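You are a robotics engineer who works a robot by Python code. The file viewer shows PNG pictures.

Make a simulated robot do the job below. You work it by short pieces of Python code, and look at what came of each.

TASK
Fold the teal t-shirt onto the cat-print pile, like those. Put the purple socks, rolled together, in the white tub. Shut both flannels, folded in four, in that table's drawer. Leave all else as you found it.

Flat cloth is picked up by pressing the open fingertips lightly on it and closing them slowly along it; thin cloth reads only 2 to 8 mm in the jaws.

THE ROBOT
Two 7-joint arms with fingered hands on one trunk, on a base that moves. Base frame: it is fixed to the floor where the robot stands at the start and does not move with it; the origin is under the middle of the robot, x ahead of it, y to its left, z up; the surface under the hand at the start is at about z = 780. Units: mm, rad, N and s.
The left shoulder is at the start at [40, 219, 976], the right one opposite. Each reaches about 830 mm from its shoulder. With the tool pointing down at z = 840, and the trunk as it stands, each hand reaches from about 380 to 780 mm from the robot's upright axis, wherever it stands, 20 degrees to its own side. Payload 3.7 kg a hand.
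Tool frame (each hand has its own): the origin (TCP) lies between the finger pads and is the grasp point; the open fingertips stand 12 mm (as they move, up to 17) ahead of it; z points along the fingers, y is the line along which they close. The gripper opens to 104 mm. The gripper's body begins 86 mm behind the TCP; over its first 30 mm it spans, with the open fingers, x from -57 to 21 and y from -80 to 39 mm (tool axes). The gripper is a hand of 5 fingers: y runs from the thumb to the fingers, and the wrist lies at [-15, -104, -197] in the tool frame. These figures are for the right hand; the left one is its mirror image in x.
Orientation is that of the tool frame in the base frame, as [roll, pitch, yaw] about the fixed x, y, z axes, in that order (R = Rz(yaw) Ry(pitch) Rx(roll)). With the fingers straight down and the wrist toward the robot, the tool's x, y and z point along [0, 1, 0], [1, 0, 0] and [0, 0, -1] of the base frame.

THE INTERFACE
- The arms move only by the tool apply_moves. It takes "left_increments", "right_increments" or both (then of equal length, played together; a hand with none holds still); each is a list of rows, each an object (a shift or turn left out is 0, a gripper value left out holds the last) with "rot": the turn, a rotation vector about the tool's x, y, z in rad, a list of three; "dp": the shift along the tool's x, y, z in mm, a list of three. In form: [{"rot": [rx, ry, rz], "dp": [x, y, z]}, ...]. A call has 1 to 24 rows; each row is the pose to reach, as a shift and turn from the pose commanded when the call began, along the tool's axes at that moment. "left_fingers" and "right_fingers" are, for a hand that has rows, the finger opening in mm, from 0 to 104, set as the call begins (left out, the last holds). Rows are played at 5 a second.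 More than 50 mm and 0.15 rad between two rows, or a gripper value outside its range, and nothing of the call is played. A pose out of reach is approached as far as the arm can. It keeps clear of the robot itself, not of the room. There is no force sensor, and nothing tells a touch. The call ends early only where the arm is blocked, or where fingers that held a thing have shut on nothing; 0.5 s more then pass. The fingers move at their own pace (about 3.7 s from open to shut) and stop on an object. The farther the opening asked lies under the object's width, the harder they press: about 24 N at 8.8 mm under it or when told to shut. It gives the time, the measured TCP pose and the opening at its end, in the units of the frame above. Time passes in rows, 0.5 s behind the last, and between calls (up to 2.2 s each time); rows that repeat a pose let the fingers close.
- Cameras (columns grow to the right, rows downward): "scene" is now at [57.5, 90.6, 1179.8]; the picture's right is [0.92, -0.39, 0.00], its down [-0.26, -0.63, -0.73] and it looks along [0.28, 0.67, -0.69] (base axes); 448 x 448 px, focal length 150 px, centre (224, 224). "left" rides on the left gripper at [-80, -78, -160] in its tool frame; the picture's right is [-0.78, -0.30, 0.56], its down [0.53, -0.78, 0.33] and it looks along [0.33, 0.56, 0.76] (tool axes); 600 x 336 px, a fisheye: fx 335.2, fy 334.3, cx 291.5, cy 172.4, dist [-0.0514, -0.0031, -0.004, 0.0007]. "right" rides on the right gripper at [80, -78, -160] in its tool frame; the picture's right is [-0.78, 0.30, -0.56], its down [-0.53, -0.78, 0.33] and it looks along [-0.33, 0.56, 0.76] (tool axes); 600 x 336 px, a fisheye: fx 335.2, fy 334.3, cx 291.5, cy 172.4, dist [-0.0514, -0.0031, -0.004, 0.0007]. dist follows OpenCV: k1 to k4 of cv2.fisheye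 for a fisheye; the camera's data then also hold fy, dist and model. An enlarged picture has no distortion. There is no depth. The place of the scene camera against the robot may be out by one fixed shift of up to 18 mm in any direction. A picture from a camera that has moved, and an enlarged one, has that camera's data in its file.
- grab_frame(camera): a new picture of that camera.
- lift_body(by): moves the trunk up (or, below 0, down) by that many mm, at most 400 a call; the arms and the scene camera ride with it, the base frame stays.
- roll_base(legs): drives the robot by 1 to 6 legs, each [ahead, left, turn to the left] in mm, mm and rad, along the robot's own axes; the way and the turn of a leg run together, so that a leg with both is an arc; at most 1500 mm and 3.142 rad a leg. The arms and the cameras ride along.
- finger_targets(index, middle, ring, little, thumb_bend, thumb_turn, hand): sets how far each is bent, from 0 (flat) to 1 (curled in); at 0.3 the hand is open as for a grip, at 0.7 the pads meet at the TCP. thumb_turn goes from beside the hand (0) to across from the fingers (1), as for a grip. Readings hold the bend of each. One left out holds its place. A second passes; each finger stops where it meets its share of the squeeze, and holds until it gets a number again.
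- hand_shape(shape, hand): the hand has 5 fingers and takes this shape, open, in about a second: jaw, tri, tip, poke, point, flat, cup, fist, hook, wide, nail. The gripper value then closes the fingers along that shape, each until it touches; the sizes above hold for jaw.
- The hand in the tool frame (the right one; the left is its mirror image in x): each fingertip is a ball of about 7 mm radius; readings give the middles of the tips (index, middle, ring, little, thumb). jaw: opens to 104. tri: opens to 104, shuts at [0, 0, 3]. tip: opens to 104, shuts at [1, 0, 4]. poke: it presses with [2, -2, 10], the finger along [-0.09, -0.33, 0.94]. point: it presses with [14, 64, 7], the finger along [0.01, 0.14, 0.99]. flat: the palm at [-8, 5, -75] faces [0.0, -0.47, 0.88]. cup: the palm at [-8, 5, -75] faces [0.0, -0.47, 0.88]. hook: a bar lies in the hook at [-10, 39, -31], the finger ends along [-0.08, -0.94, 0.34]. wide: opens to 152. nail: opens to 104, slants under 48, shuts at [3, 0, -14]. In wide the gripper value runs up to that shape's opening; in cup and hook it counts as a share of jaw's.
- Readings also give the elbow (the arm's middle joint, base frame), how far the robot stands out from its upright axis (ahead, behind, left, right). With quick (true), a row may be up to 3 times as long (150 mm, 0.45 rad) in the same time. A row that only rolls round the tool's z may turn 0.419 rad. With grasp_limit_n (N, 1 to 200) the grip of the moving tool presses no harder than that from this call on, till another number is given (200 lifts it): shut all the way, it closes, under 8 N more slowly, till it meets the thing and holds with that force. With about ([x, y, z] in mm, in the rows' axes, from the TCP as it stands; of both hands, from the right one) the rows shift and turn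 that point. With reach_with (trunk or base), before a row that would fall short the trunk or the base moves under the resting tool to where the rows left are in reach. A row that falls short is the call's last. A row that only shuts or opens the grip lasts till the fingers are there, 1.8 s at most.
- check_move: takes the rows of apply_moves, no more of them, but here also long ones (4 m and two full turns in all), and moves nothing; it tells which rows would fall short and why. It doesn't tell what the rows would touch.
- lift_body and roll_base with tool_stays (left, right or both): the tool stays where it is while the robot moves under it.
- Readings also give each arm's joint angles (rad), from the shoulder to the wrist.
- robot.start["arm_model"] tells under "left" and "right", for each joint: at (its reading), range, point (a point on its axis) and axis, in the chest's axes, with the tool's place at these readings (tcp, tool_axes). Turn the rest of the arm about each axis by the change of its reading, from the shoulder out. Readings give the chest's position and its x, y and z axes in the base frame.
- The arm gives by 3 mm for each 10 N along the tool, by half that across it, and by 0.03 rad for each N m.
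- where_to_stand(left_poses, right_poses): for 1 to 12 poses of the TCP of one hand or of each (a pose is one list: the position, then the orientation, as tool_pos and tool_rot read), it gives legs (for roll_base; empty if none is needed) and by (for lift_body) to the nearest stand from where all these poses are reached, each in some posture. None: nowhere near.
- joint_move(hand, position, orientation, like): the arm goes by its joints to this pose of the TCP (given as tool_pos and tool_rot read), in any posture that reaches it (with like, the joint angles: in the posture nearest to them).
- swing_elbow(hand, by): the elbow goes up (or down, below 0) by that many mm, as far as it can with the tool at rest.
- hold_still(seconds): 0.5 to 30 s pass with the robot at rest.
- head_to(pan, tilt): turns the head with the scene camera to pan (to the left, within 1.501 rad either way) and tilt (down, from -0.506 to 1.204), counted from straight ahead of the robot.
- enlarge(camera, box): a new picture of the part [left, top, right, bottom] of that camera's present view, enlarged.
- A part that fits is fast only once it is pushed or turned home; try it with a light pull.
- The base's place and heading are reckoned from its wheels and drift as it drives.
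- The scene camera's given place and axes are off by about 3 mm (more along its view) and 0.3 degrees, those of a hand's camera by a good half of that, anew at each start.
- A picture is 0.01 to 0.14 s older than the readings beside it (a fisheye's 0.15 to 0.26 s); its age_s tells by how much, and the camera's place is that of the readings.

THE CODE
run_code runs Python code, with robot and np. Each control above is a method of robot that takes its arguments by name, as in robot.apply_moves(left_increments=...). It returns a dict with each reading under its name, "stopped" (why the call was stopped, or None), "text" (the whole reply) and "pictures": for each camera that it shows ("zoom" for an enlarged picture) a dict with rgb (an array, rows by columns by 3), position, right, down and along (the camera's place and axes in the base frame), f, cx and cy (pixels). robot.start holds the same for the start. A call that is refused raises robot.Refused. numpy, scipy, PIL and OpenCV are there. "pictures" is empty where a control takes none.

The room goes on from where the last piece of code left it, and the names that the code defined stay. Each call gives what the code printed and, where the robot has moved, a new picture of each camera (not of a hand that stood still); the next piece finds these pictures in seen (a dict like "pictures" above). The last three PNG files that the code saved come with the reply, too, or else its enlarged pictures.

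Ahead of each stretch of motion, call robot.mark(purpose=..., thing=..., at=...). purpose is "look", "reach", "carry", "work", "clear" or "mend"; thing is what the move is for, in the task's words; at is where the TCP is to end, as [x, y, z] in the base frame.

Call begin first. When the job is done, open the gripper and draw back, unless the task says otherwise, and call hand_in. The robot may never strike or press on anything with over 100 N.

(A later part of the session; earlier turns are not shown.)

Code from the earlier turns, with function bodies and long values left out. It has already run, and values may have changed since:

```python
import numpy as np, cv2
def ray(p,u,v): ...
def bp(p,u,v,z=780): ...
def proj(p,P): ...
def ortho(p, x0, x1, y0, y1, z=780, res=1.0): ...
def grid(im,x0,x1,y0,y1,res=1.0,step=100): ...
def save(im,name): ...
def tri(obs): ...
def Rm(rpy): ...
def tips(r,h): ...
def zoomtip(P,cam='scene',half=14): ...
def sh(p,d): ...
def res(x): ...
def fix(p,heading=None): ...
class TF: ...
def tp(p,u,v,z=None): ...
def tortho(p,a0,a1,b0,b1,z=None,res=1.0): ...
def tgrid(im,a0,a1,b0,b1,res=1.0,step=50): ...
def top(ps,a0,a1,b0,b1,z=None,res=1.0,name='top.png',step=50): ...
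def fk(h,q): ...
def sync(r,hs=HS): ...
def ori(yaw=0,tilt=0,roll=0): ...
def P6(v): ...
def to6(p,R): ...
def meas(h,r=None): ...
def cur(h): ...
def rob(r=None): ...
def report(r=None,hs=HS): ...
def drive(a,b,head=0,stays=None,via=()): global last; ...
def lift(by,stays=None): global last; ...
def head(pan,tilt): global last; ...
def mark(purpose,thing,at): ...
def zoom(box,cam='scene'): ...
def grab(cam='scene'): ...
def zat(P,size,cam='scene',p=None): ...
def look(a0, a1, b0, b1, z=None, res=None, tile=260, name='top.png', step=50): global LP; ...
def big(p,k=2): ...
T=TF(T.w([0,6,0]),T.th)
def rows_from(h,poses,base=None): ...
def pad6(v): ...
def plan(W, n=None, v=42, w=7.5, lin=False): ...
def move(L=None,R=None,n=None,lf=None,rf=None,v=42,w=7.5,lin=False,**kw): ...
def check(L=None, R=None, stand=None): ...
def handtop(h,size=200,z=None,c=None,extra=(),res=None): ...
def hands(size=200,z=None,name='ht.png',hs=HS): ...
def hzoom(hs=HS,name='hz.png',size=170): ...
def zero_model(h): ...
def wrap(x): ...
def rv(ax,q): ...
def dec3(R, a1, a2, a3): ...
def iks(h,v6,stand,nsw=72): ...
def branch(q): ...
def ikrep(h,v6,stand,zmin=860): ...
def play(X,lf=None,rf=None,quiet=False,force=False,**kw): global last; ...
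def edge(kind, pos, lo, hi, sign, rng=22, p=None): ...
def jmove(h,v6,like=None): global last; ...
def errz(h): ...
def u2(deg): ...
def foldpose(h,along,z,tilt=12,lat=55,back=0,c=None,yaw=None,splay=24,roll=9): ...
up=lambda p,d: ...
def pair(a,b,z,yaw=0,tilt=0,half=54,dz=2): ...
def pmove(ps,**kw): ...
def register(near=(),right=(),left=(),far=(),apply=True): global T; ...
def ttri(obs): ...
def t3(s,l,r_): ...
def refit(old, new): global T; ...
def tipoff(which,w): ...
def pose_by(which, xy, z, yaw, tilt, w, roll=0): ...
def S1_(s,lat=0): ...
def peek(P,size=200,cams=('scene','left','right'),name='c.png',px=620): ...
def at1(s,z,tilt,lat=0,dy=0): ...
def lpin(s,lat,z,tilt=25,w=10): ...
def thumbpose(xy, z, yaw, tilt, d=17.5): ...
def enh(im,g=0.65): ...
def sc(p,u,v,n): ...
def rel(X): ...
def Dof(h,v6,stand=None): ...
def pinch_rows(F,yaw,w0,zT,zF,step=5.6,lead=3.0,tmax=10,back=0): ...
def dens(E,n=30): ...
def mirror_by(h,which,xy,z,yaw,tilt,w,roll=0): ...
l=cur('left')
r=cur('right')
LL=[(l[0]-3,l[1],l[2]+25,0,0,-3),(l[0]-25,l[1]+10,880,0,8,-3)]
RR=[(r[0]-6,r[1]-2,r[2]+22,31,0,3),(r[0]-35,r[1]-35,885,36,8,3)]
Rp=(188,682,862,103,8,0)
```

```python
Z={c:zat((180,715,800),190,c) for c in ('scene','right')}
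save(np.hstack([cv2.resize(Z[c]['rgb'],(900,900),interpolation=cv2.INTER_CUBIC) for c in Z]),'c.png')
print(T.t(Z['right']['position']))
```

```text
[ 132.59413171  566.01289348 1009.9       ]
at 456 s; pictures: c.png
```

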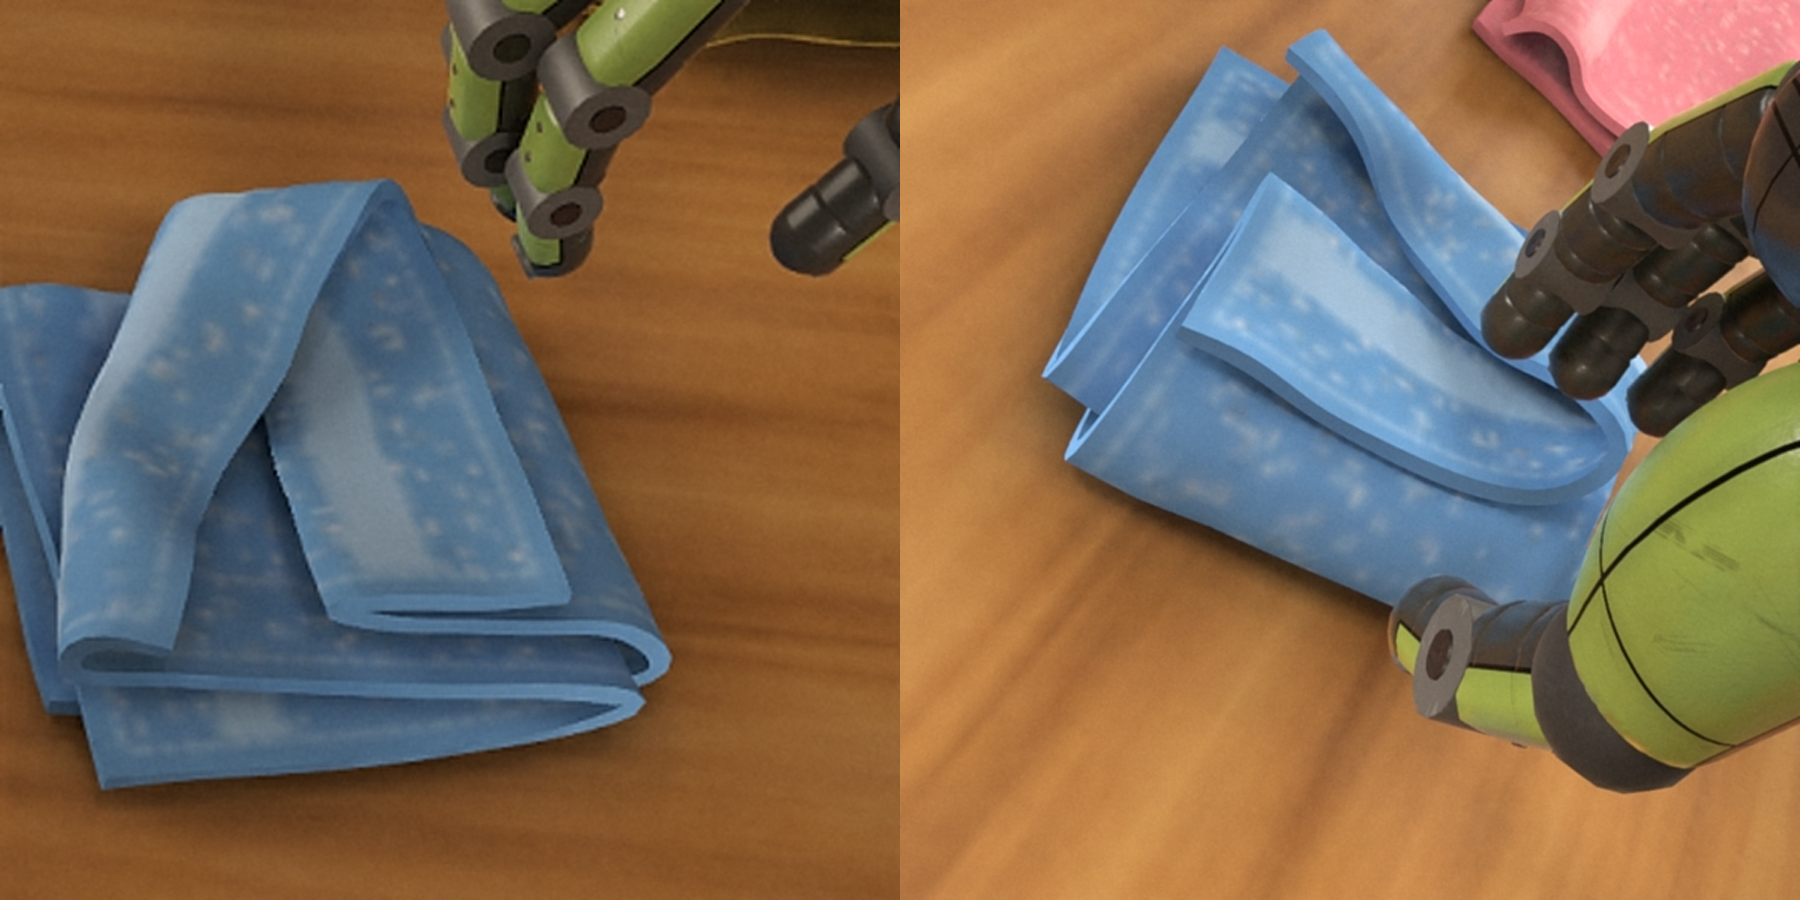

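```python
S_,Rr_=Z['scene'],Z['right']
def pr(n,s,r): print(n,*ttri([sc(S_,*s,900),sc(Rr_,r[0]-900,r[1],900)]))
pr('outer fold apex near',(670,655),(1066,460))
pr('inner fold apex near',(644,703),(1043,378))
pr('flap corner',(569,593),(1183,327))
pr('flap bend',(332,607),(1270,175))
pr('inner base corner',(104,781),(1224,47))
pr('inner flap corner',(173,651),(1288,48))
pr('index tip',(550,245),(1513,325))
pr('thumb tip',(808,238),(1428,615))
ES=np.array([(569,593),(535,500),(500,420),(470,345),(440,275),(420,225),(400,187),(380,181)])
ER=np.array([(1183,327),(1230,345),(1290,378),(1350,420),(1420,458),(1480,482),(1540,490),(1590,475),(1610,450),(1610,420)])-[900,0]
for e in ES[1:]:
    best=min((ttri([sc(Rr_,*l,900),sc(S_,*e,900)]) for l in dens(ER,10)),key=lambda x:x[1].sum())
    print(e,*best)
# fold silhouettes
for z in (786,792): print(z,[tp(*sc(Rr_,u-900,v,900),z).tolist() for u,v in [(1066,460),(1160,507),(1280,560),(1390,606)]])
for z in (795,801): print(z,[tp(*sc(S_,u,v,900),z).tolist() for u,v in [(668,650),(620,535),(560,410),(500,290),(470,245)]])
```

```text
outer fold apex near [135.9 668.3 787.6] [4.2 4.2]
inner fold apex near [120.6 676.4 790.7] [3.5 3.5]
flap corner [133.2 695.8 807.6] [2.8 2.8]
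flap bend [122.8 743.  807.4] [2.6 2.6]
inner base corner [ 88.4 783.7 786.5] [2.9 2.9]
inner flap corner [103.2 774.8 811.5] [2.8 2.8]
index tip [178.2 711.8 859.1] [1.6 1.6]
thumb tip [195.7 657.3 851.5] [2.4 2.4]
[535 500] [160.1 702.  807.8] [0. 0.]
[500 420] [182.9 707.3 806.9] [0.1 0.1]
[470 345] [202.1 712.8 809. ] [0.2 0.2]
[440 275] [217.3 719.9 814.6] [0.1 0.1]
[420 225] [223.  726.1 823.4] [0.1 0.1]
[400 187] [218.5 733.  835. ] [1.8 1.8]
[380 181] [221.3 736.1 832.2] [3. 3.]
786 [[133.0, 665.6, 786.0], [153.8, 670.7, 786.0], [181.7, 679.0, 786.0], [209.3, 687.8, 786.0]]
792 [[133.0, 662.9, 792.0], [153.3, 667.9, 792.0], [180.3, 675.9, 792.0], [207.2, 684.5, 792.0]]
795 [[134.8, 673.9, 795.0], [164.8, 680.5, 795.0], [199.7, 690.0, 795.0], [235.9, 700.4, 795.0], [250.0, 706.3, 795.0]]
801 [[129.8, 676.3, 801.0], [159.3, 682.9, 801.0], [193.7, 692.3, 801.0], [229.4, 702.5, 801.0], [243.2, 708.3, 801.0]]
at 456 s; pictures: none, as the robot has not moved
```

```python
yb=105.5; Fd=np.array([188.,681.])
F0=Fd+13*u2(yb); F1=Fd+32*u2(yb)
W=[pose_by('F',F0,826,yb,16,42),pose_by('F',F0+2*u2(yb),809,yb,16,42),pose_by('F',F1-2*u2(yb),807.5,yb,15,42),pose_by('F',F1,800,yb,10,42)]
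print(np.round(W,1))
mark('reach','blue flannel',W[-1])
move(R=W,n=[3,2,3,2],quiet=True)
report(hs=('right',))
Z={c:zat((180,705,800),170,c) for c in ('scene','right')}
save(np.hstack([cv2.resize(Z[c]['rgb'],(800,800),interpolation=cv2.INTER_CUBIC) for c in Z]),'c.png')
```

```text
[[192.2 665.7 821.4 105.5  16.    0. ]
 [191.7 667.7 804.4 105.5  16.    0. ]
 [187.7 682.  803.4 105.5  15.    0. ]
 [187.2 683.7 798.4 105.5  10.    0. ]]
t 458.2 stopped None robot [-339.5  829.6    0.1 1024.3]
  right meas [187.9 682.7 800.2 105.4   9.9  -0.2] err [ 0.6 -1.   1.8 -0.1 -0.1 -0.2] w 42.3 elbow [ -32.  440. 1006.]
     q [1.504, 0.621, -1.613, 1.091, 2.381, -1.356, -1.508] bend [0.54, 0.54, 0.54, 0.54, 0.53, 1.0]
     tips [[174.7, 708.1, 801.2], [190.7, 712.7, 802.3], [208.0, 717.2, 804.7], [221.8, 721.4, 817.3], [195.3, 655.4, 792.5]]
at 458 s; pictures: scene, right, c.png
```

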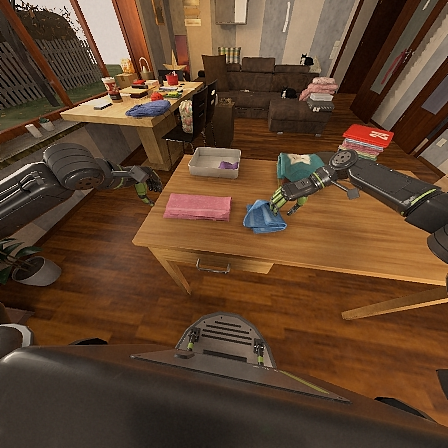

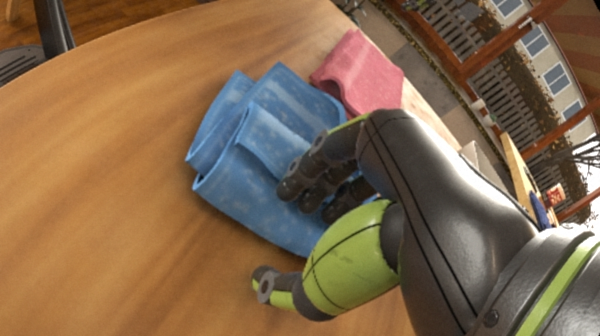

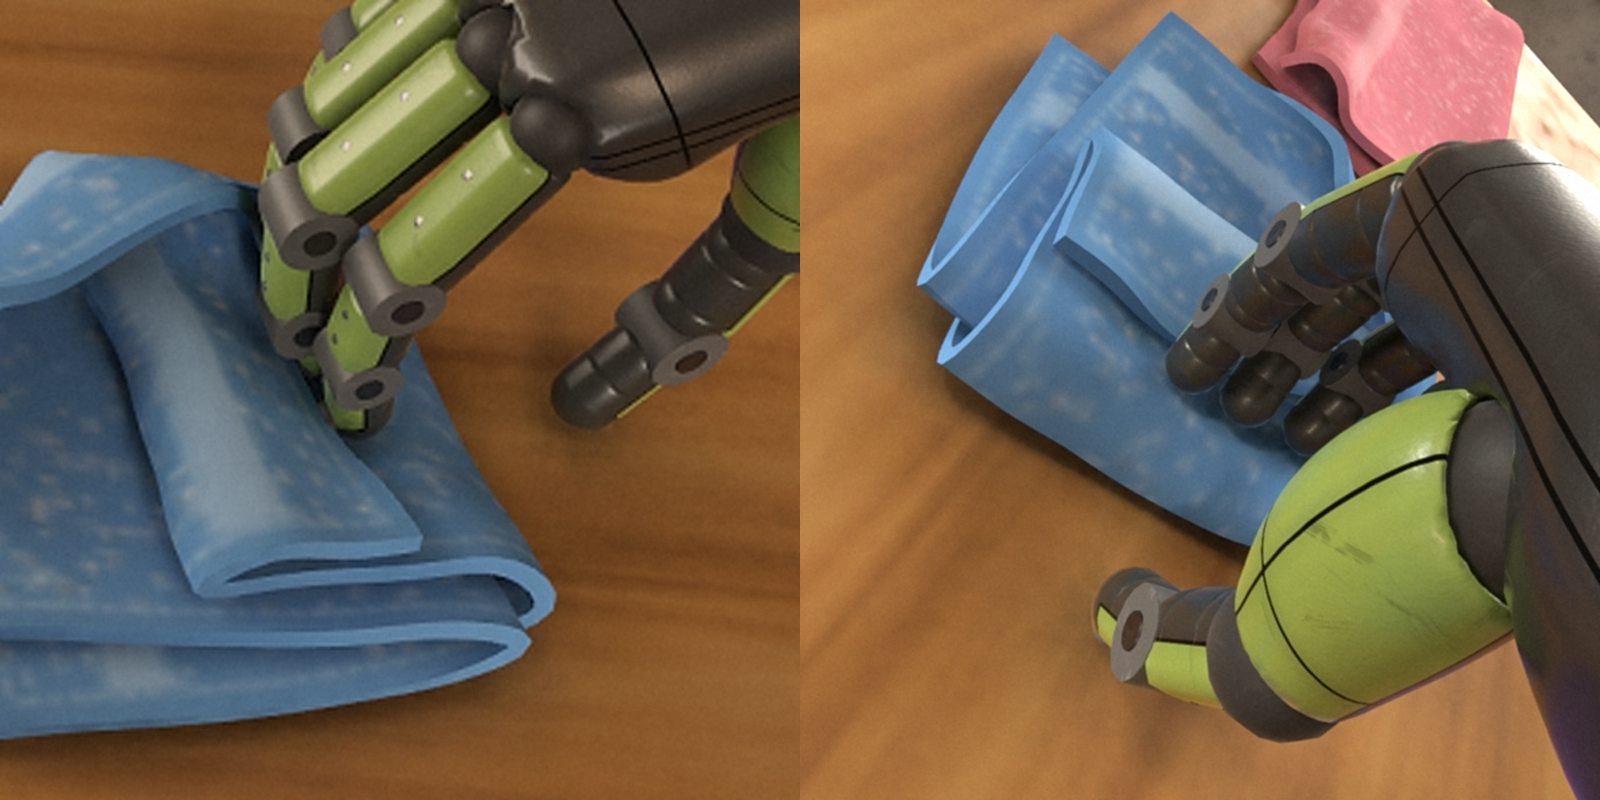

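```python
Pp=pinch_rows(F1,yb,42,787.5,798.5,tmax=22)
Pp[-1]=up(Pp[-1],2); Pp.append(up(Pp[-1],1))
print(np.round(Pp,1))
mark('reach','blue flannel',Pp[-1])
move(R=Pp,n=[1]*len(Pp),lin=True,rf=0,grasp_limit_n=20,quiet=True)
report(hs=('right',))
Z={c:zat((180,705,805),150,c) for c in ('scene','right')}
save(np.hstack([cv2.resize(Z[c]['rgb'],(800,800),interpolation=cv2.INTER_CUBIC) for c in Z]),'c.png')
```

```text
[[186.1 687.9 796.8 105.5  12.    0. ]
 [185.4 690.5 796.8 105.5  13.4   0. ]
 [184.6 693.2 796.9 105.5  15.1   0. ]
 [183.9 695.8 797.  105.5  17.3   0. ]
 [183.2 698.5 797.1 105.5  20.4   0. ]
 [182.4 701.  797.7 105.5  22.    0. ]
 [181.8 703.4 798.7 105.5  22.    0. ]
 [181.8 703.4 800.7 105.5  22.    0. ]
 [181.8 703.4 801.7 105.5  22.    0. ]]
t 460.5 stopped None robot [-339.5  829.6    0.1 1024.1]
  right meas [182.5 703.3 803.2 105.5  21.7   0. ] err [ 0.7 -0.2  1.5 -0.  -0.3  0. ] w 0.0 elbow [-34. 443. 974.]
     q [1.374, 0.611, -1.449, 1.033, 2.459, -1.405, -1.562] bend [0.71, 0.72, 0.71, 0.72, 0.71, 1.0]
     tips [[174.8, 702.6, 801.1], [193.5, 707.4, 799.5], [208.3, 712.3, 803.1], [225.0, 711.4, 814.4], [184.4, 700.1, 799.4]]
at 461 s; pictures: scene, right, c.png
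```

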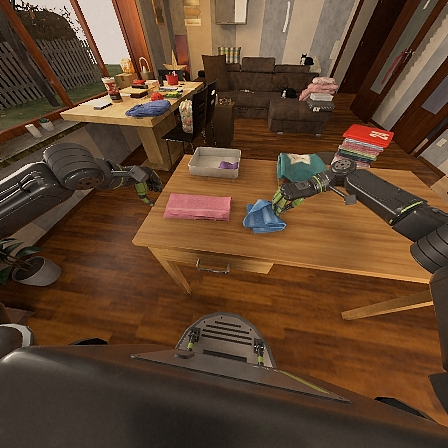

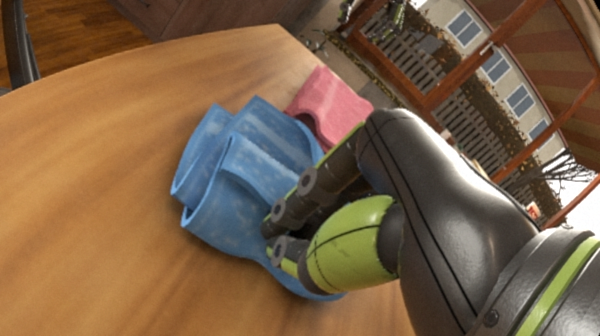

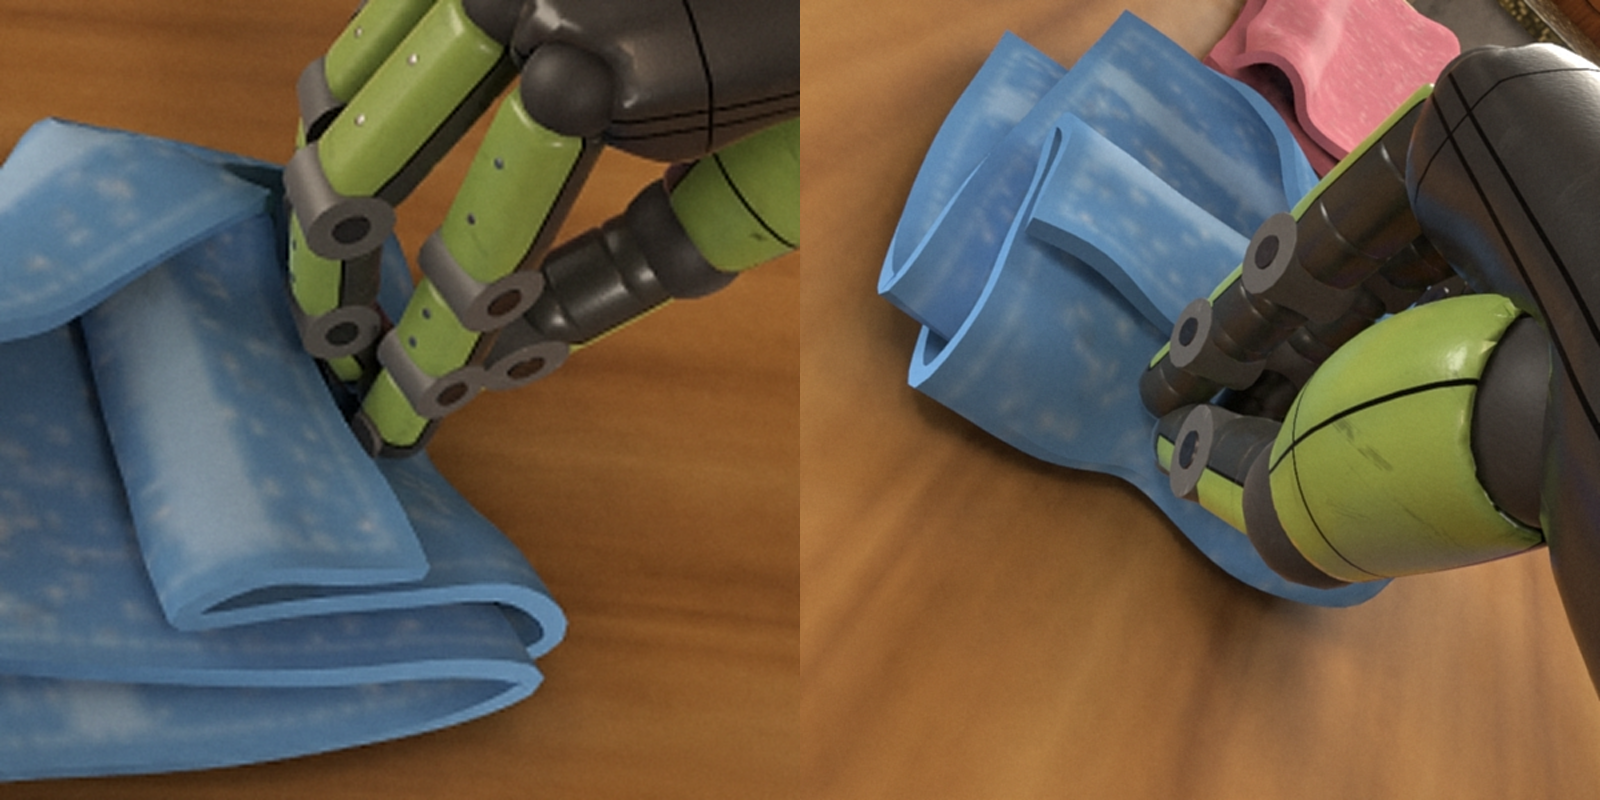

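```python
peek((185,702,800),70,cams=('scene','right','left'))
```

```text
at 461 s; pictures: c.png
```

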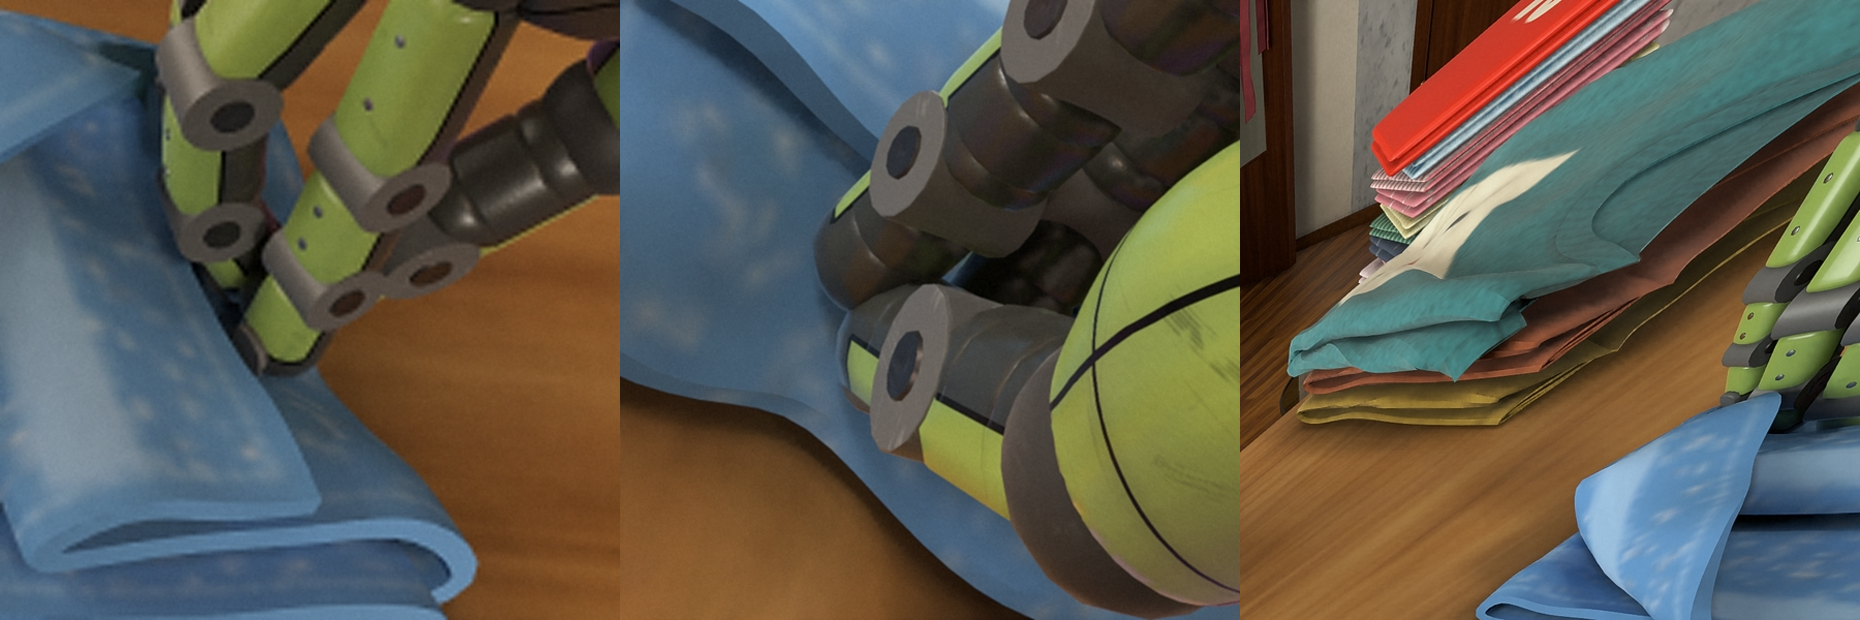

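```python
Tp=np.array([184.3,697.5])
wsl=[0,4]+list(np.arange(9.6,90,5.6))+[90,90]
rows=[]
for w in wsl:
    zt=np.interp(w,[0,10],[797.5,796.])
    t=min(22,np.degrees(np.arcsin((806.5-zt)/(w+16))))
    rows.append(pose_by('T',Tp,zt,yb,t,w))
print(np.round(rows,1)[::3])
mark('mend','blue flannel',rows[-1])
move(R=rows,n=[1]*len(rows),lin=True,rf=90,grasp_limit_n=200,quiet=True)
report(hs=('right',))
Z={c:zat((170,750,800),230,c) for c in ('scene','right','left')}
save(np.hstack([cv2.resize(Z[c]['rgb'],(620,620),interpolation=cv2.INTER_CUBIC) for c in Z]),'c.png')
```

```text
[[182.6 703.6 803.3 105.5  22.    0. ]
 [180.6 710.7 804.1 105.5  19.7   0. ]
 [178.2 719.4 804.2 105.5  12.6   0. ]
 [175.9 727.8 804.2 105.5   9.3   0. ]
 [173.6 736.1 804.2 105.5   7.4   0. ]
 [171.3 744.3 804.2 105.5   6.1   0. ]
 [170.3 748.  804.2 105.5   5.7   0. ]]
t 464.6 stopped None robot [-339.5  829.6    0.1 1024.1]
  right meas [170.6 747.6 804.7 105.4   6.    0. ] err [ 0.3 -0.5  0.5 -0.1  0.3  0. ] w 89.0 elbow [ -21.  459. 1003.]
     q [1.492, 0.553, -1.546, 1.248, 2.225, -1.257, -1.278] bend [0.35, 0.35, 0.36, 0.37, 0.36, 0.98]
     tips [[151.4, 796.0, 806.2], [167.1, 800.3, 807.0], [183.4, 804.4, 809.7], [198.7, 806.3, 826.1], [184.7, 697.2, 796.6]]
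at 465 s; pictures: scene, right, c.png
```

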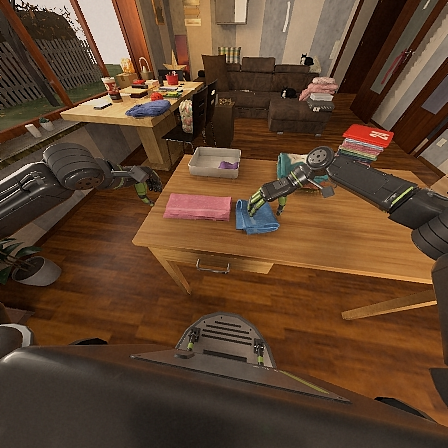

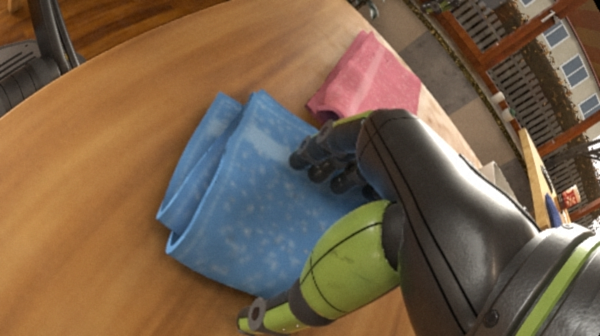

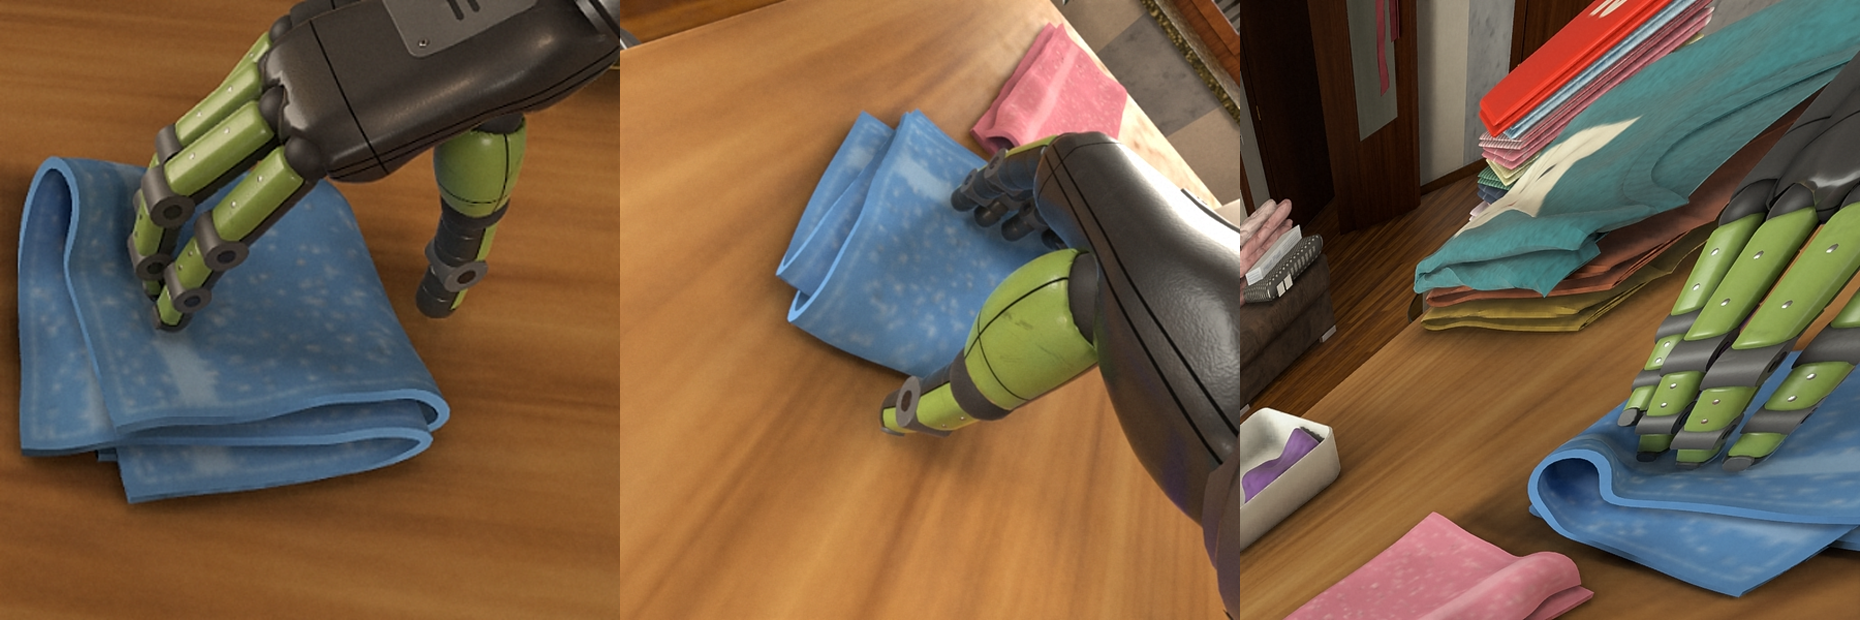

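```python
look(60,300,650,920,z=790)
Z={c:zat((170,770,795),200,c) for c in ('scene','right','left')}
save(np.hstack([cv2.resize(Z[c]['rgb'],(620,620),interpolation=cv2.INTER_CUBIC) for c in Z]),'c.png')
```

```text
at 465 s; pictures: top.png, c.png
```

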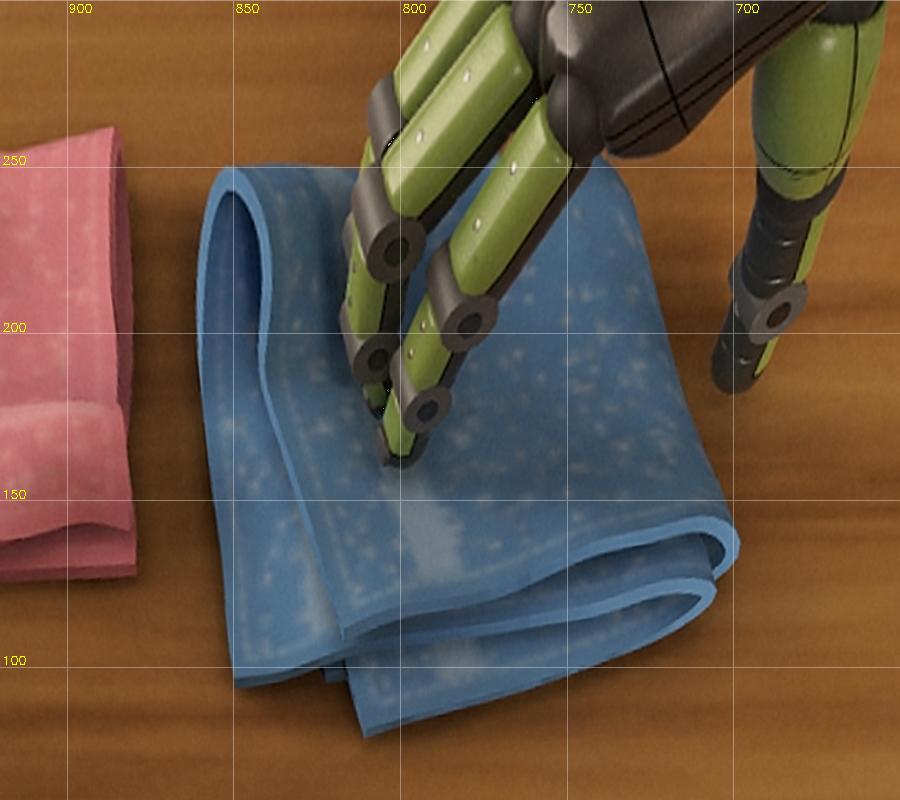

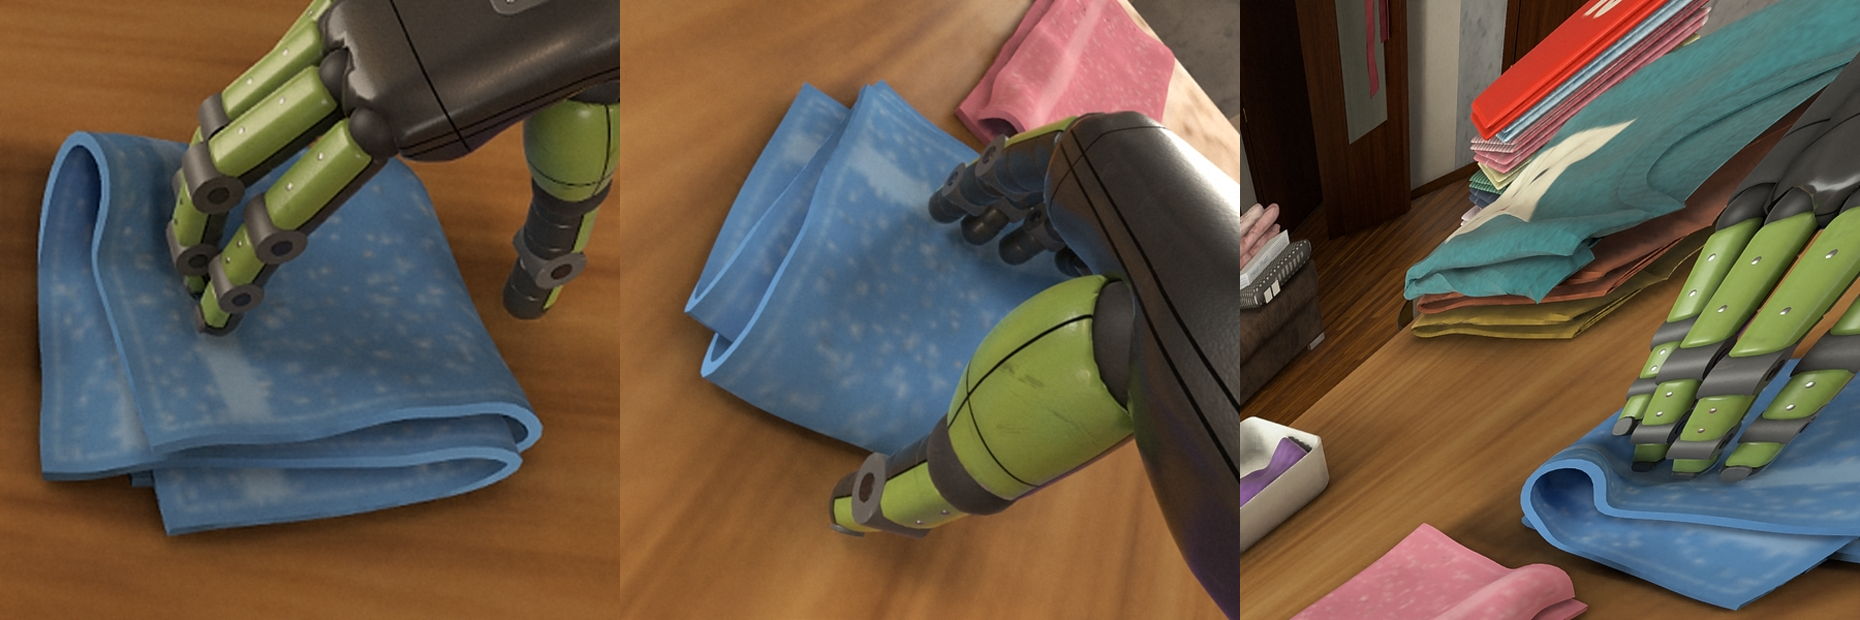

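```python
C=np.array([171.,770.]); yb=103
W=[(170,752,822,105,2,0),(C[0],C[1]-2,820,yb,0,0),(C[0],C[1],800.5,yb,0,0)]
mark('reach','blue flannel',W[-1])
move(R=W,n=[2,4,3],rf=56,quiet=True)
report(hs=('right',))
Z={c:zat((170,770,795),200,c) for c in ('scene','right','left')}
save(np.hstack([cv2.resize(Z[c]['rgb'],(620,620),interpolation=cv2.INTER_CUBIC) for c in Z]),'c.png')
```

```text
t 466.9 stopped None robot [-339.5  829.6    0.1 1022.8]
  right meas [171.2 770.1 804.4 103.1   0.2  -0.4] err [ 0.2  0.1  3.9  0.1  0.2 -0.4] w 55.7 elbow [ -12.  475. 1018.]
     q [1.555, 0.496, -1.614, 1.29, 2.15, -1.19, -1.138] bend [0.49, 0.49, 0.48, 0.48, 0.48, 1.0]
     tips [[157.2, 802.2, 801.0], [174.2, 807.0, 801.5], [190.7, 811.3, 804.3], [205.5, 816.2, 817.3], [178.9, 735.0, 801.1]]
at 467 s; pictures: scene, right, c.png
```

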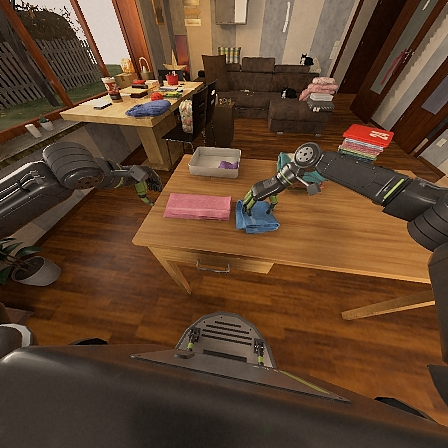

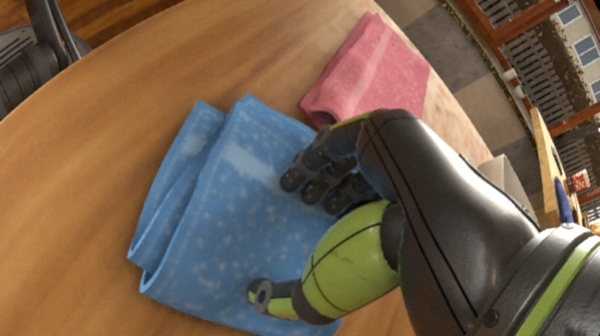

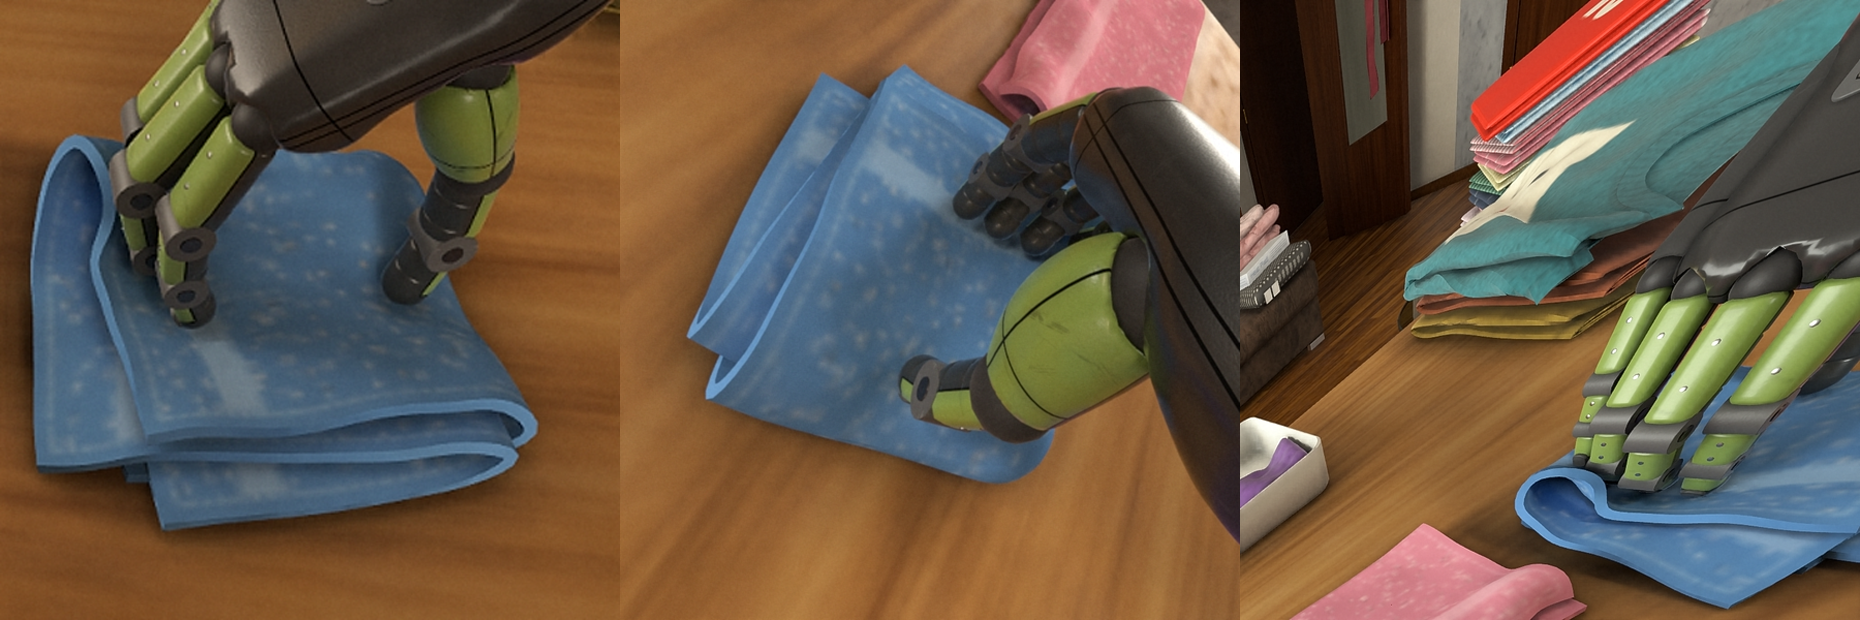

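```python
p0=(C[0],C[1],801.5,yb,0,0)
mark('reach','blue flannel',p0)
move(R=[p0,up(p0,0.5),up(p0,3),up(p0,3.5)],n=[1,6,3,2],lin=True,rf=0,grasp_limit_n=22,quiet=True)
report(hs=('right',))
Z={c:zat((170,770,805),200,c) for c in ('scene','right','left')}
save(np.hstack([cv2.resize(Z[c]['rgb'],(620,620),interpolation=cv2.INTER_CUBIC) for c in Z]),'c.png')
```

```text
t 469.8 stopped None robot [-339.5  829.6    0.1 1022.8]
  right meas [171.4 770.5 807.3 103.1   0.2  -0.3] err [ 0.4  0.5  2.3  0.1  0.2 -0.3] w 5.3 elbow [ -12.  476. 1019.]
     q [1.559, 0.494, -1.611, 1.288, 2.152, -1.197, -1.136] bend [0.7, 0.7, 0.71, 0.71, 0.59, 1.0]
     tips [[164.4, 772.9, 803.0], [181.6, 776.7, 802.3], [198.9, 777.9, 805.9], [213.8, 781.9, 818.8], [176.9, 748.5, 804.0]]
at 470 s; pictures: scene, right, c.png
```

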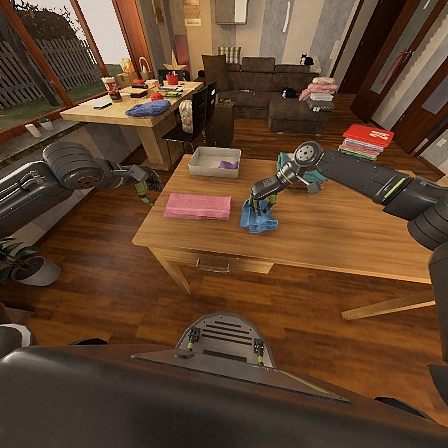

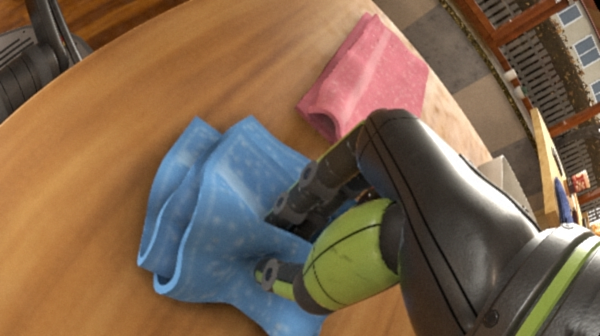

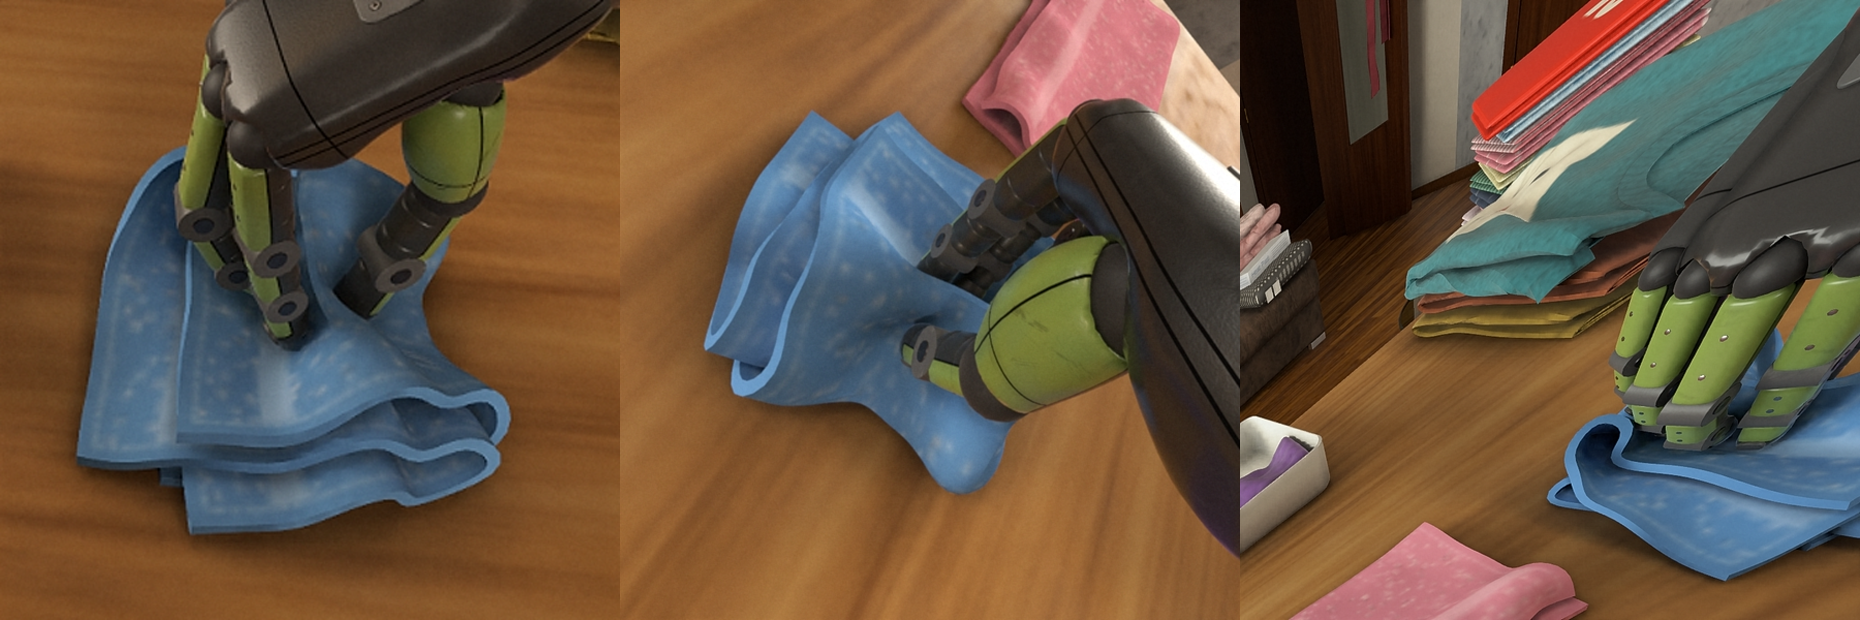

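```python
p1=(C[0]-4,C[1],850,yb,0,0)
mark('carry','blue flannel',p1)
move(R=[up(p0,14),p1],n=[2,3],quiet=True)
report(hs=('right',))
peek((165,770,830),200,cams=('scene','right','left'))
```

```text
t 471.4 stopped None robot [-339.5  829.6    0.1 1024.2]
  right meas [167.  769.4 851.2 103.    0.   -0.3] err [ 0.  -0.6  1.2 -0.   0.  -0.3] w 0.0 elbow [ -14.  473. 1043.]
     q [1.637, 0.508, -1.6, 1.316, 2.185, -1.246, -1.084] bend [0.7, 0.71, 0.71, 0.71, 0.62, 1.0]
     tips [[160.3, 770.4, 847.0], [179.5, 774.9, 847.0], [193.8, 775.4, 850.0], [209.4, 780.7, 862.7], [171.2, 751.0, 847.7]]
at 472 s; pictures: scene, right, c.png
```

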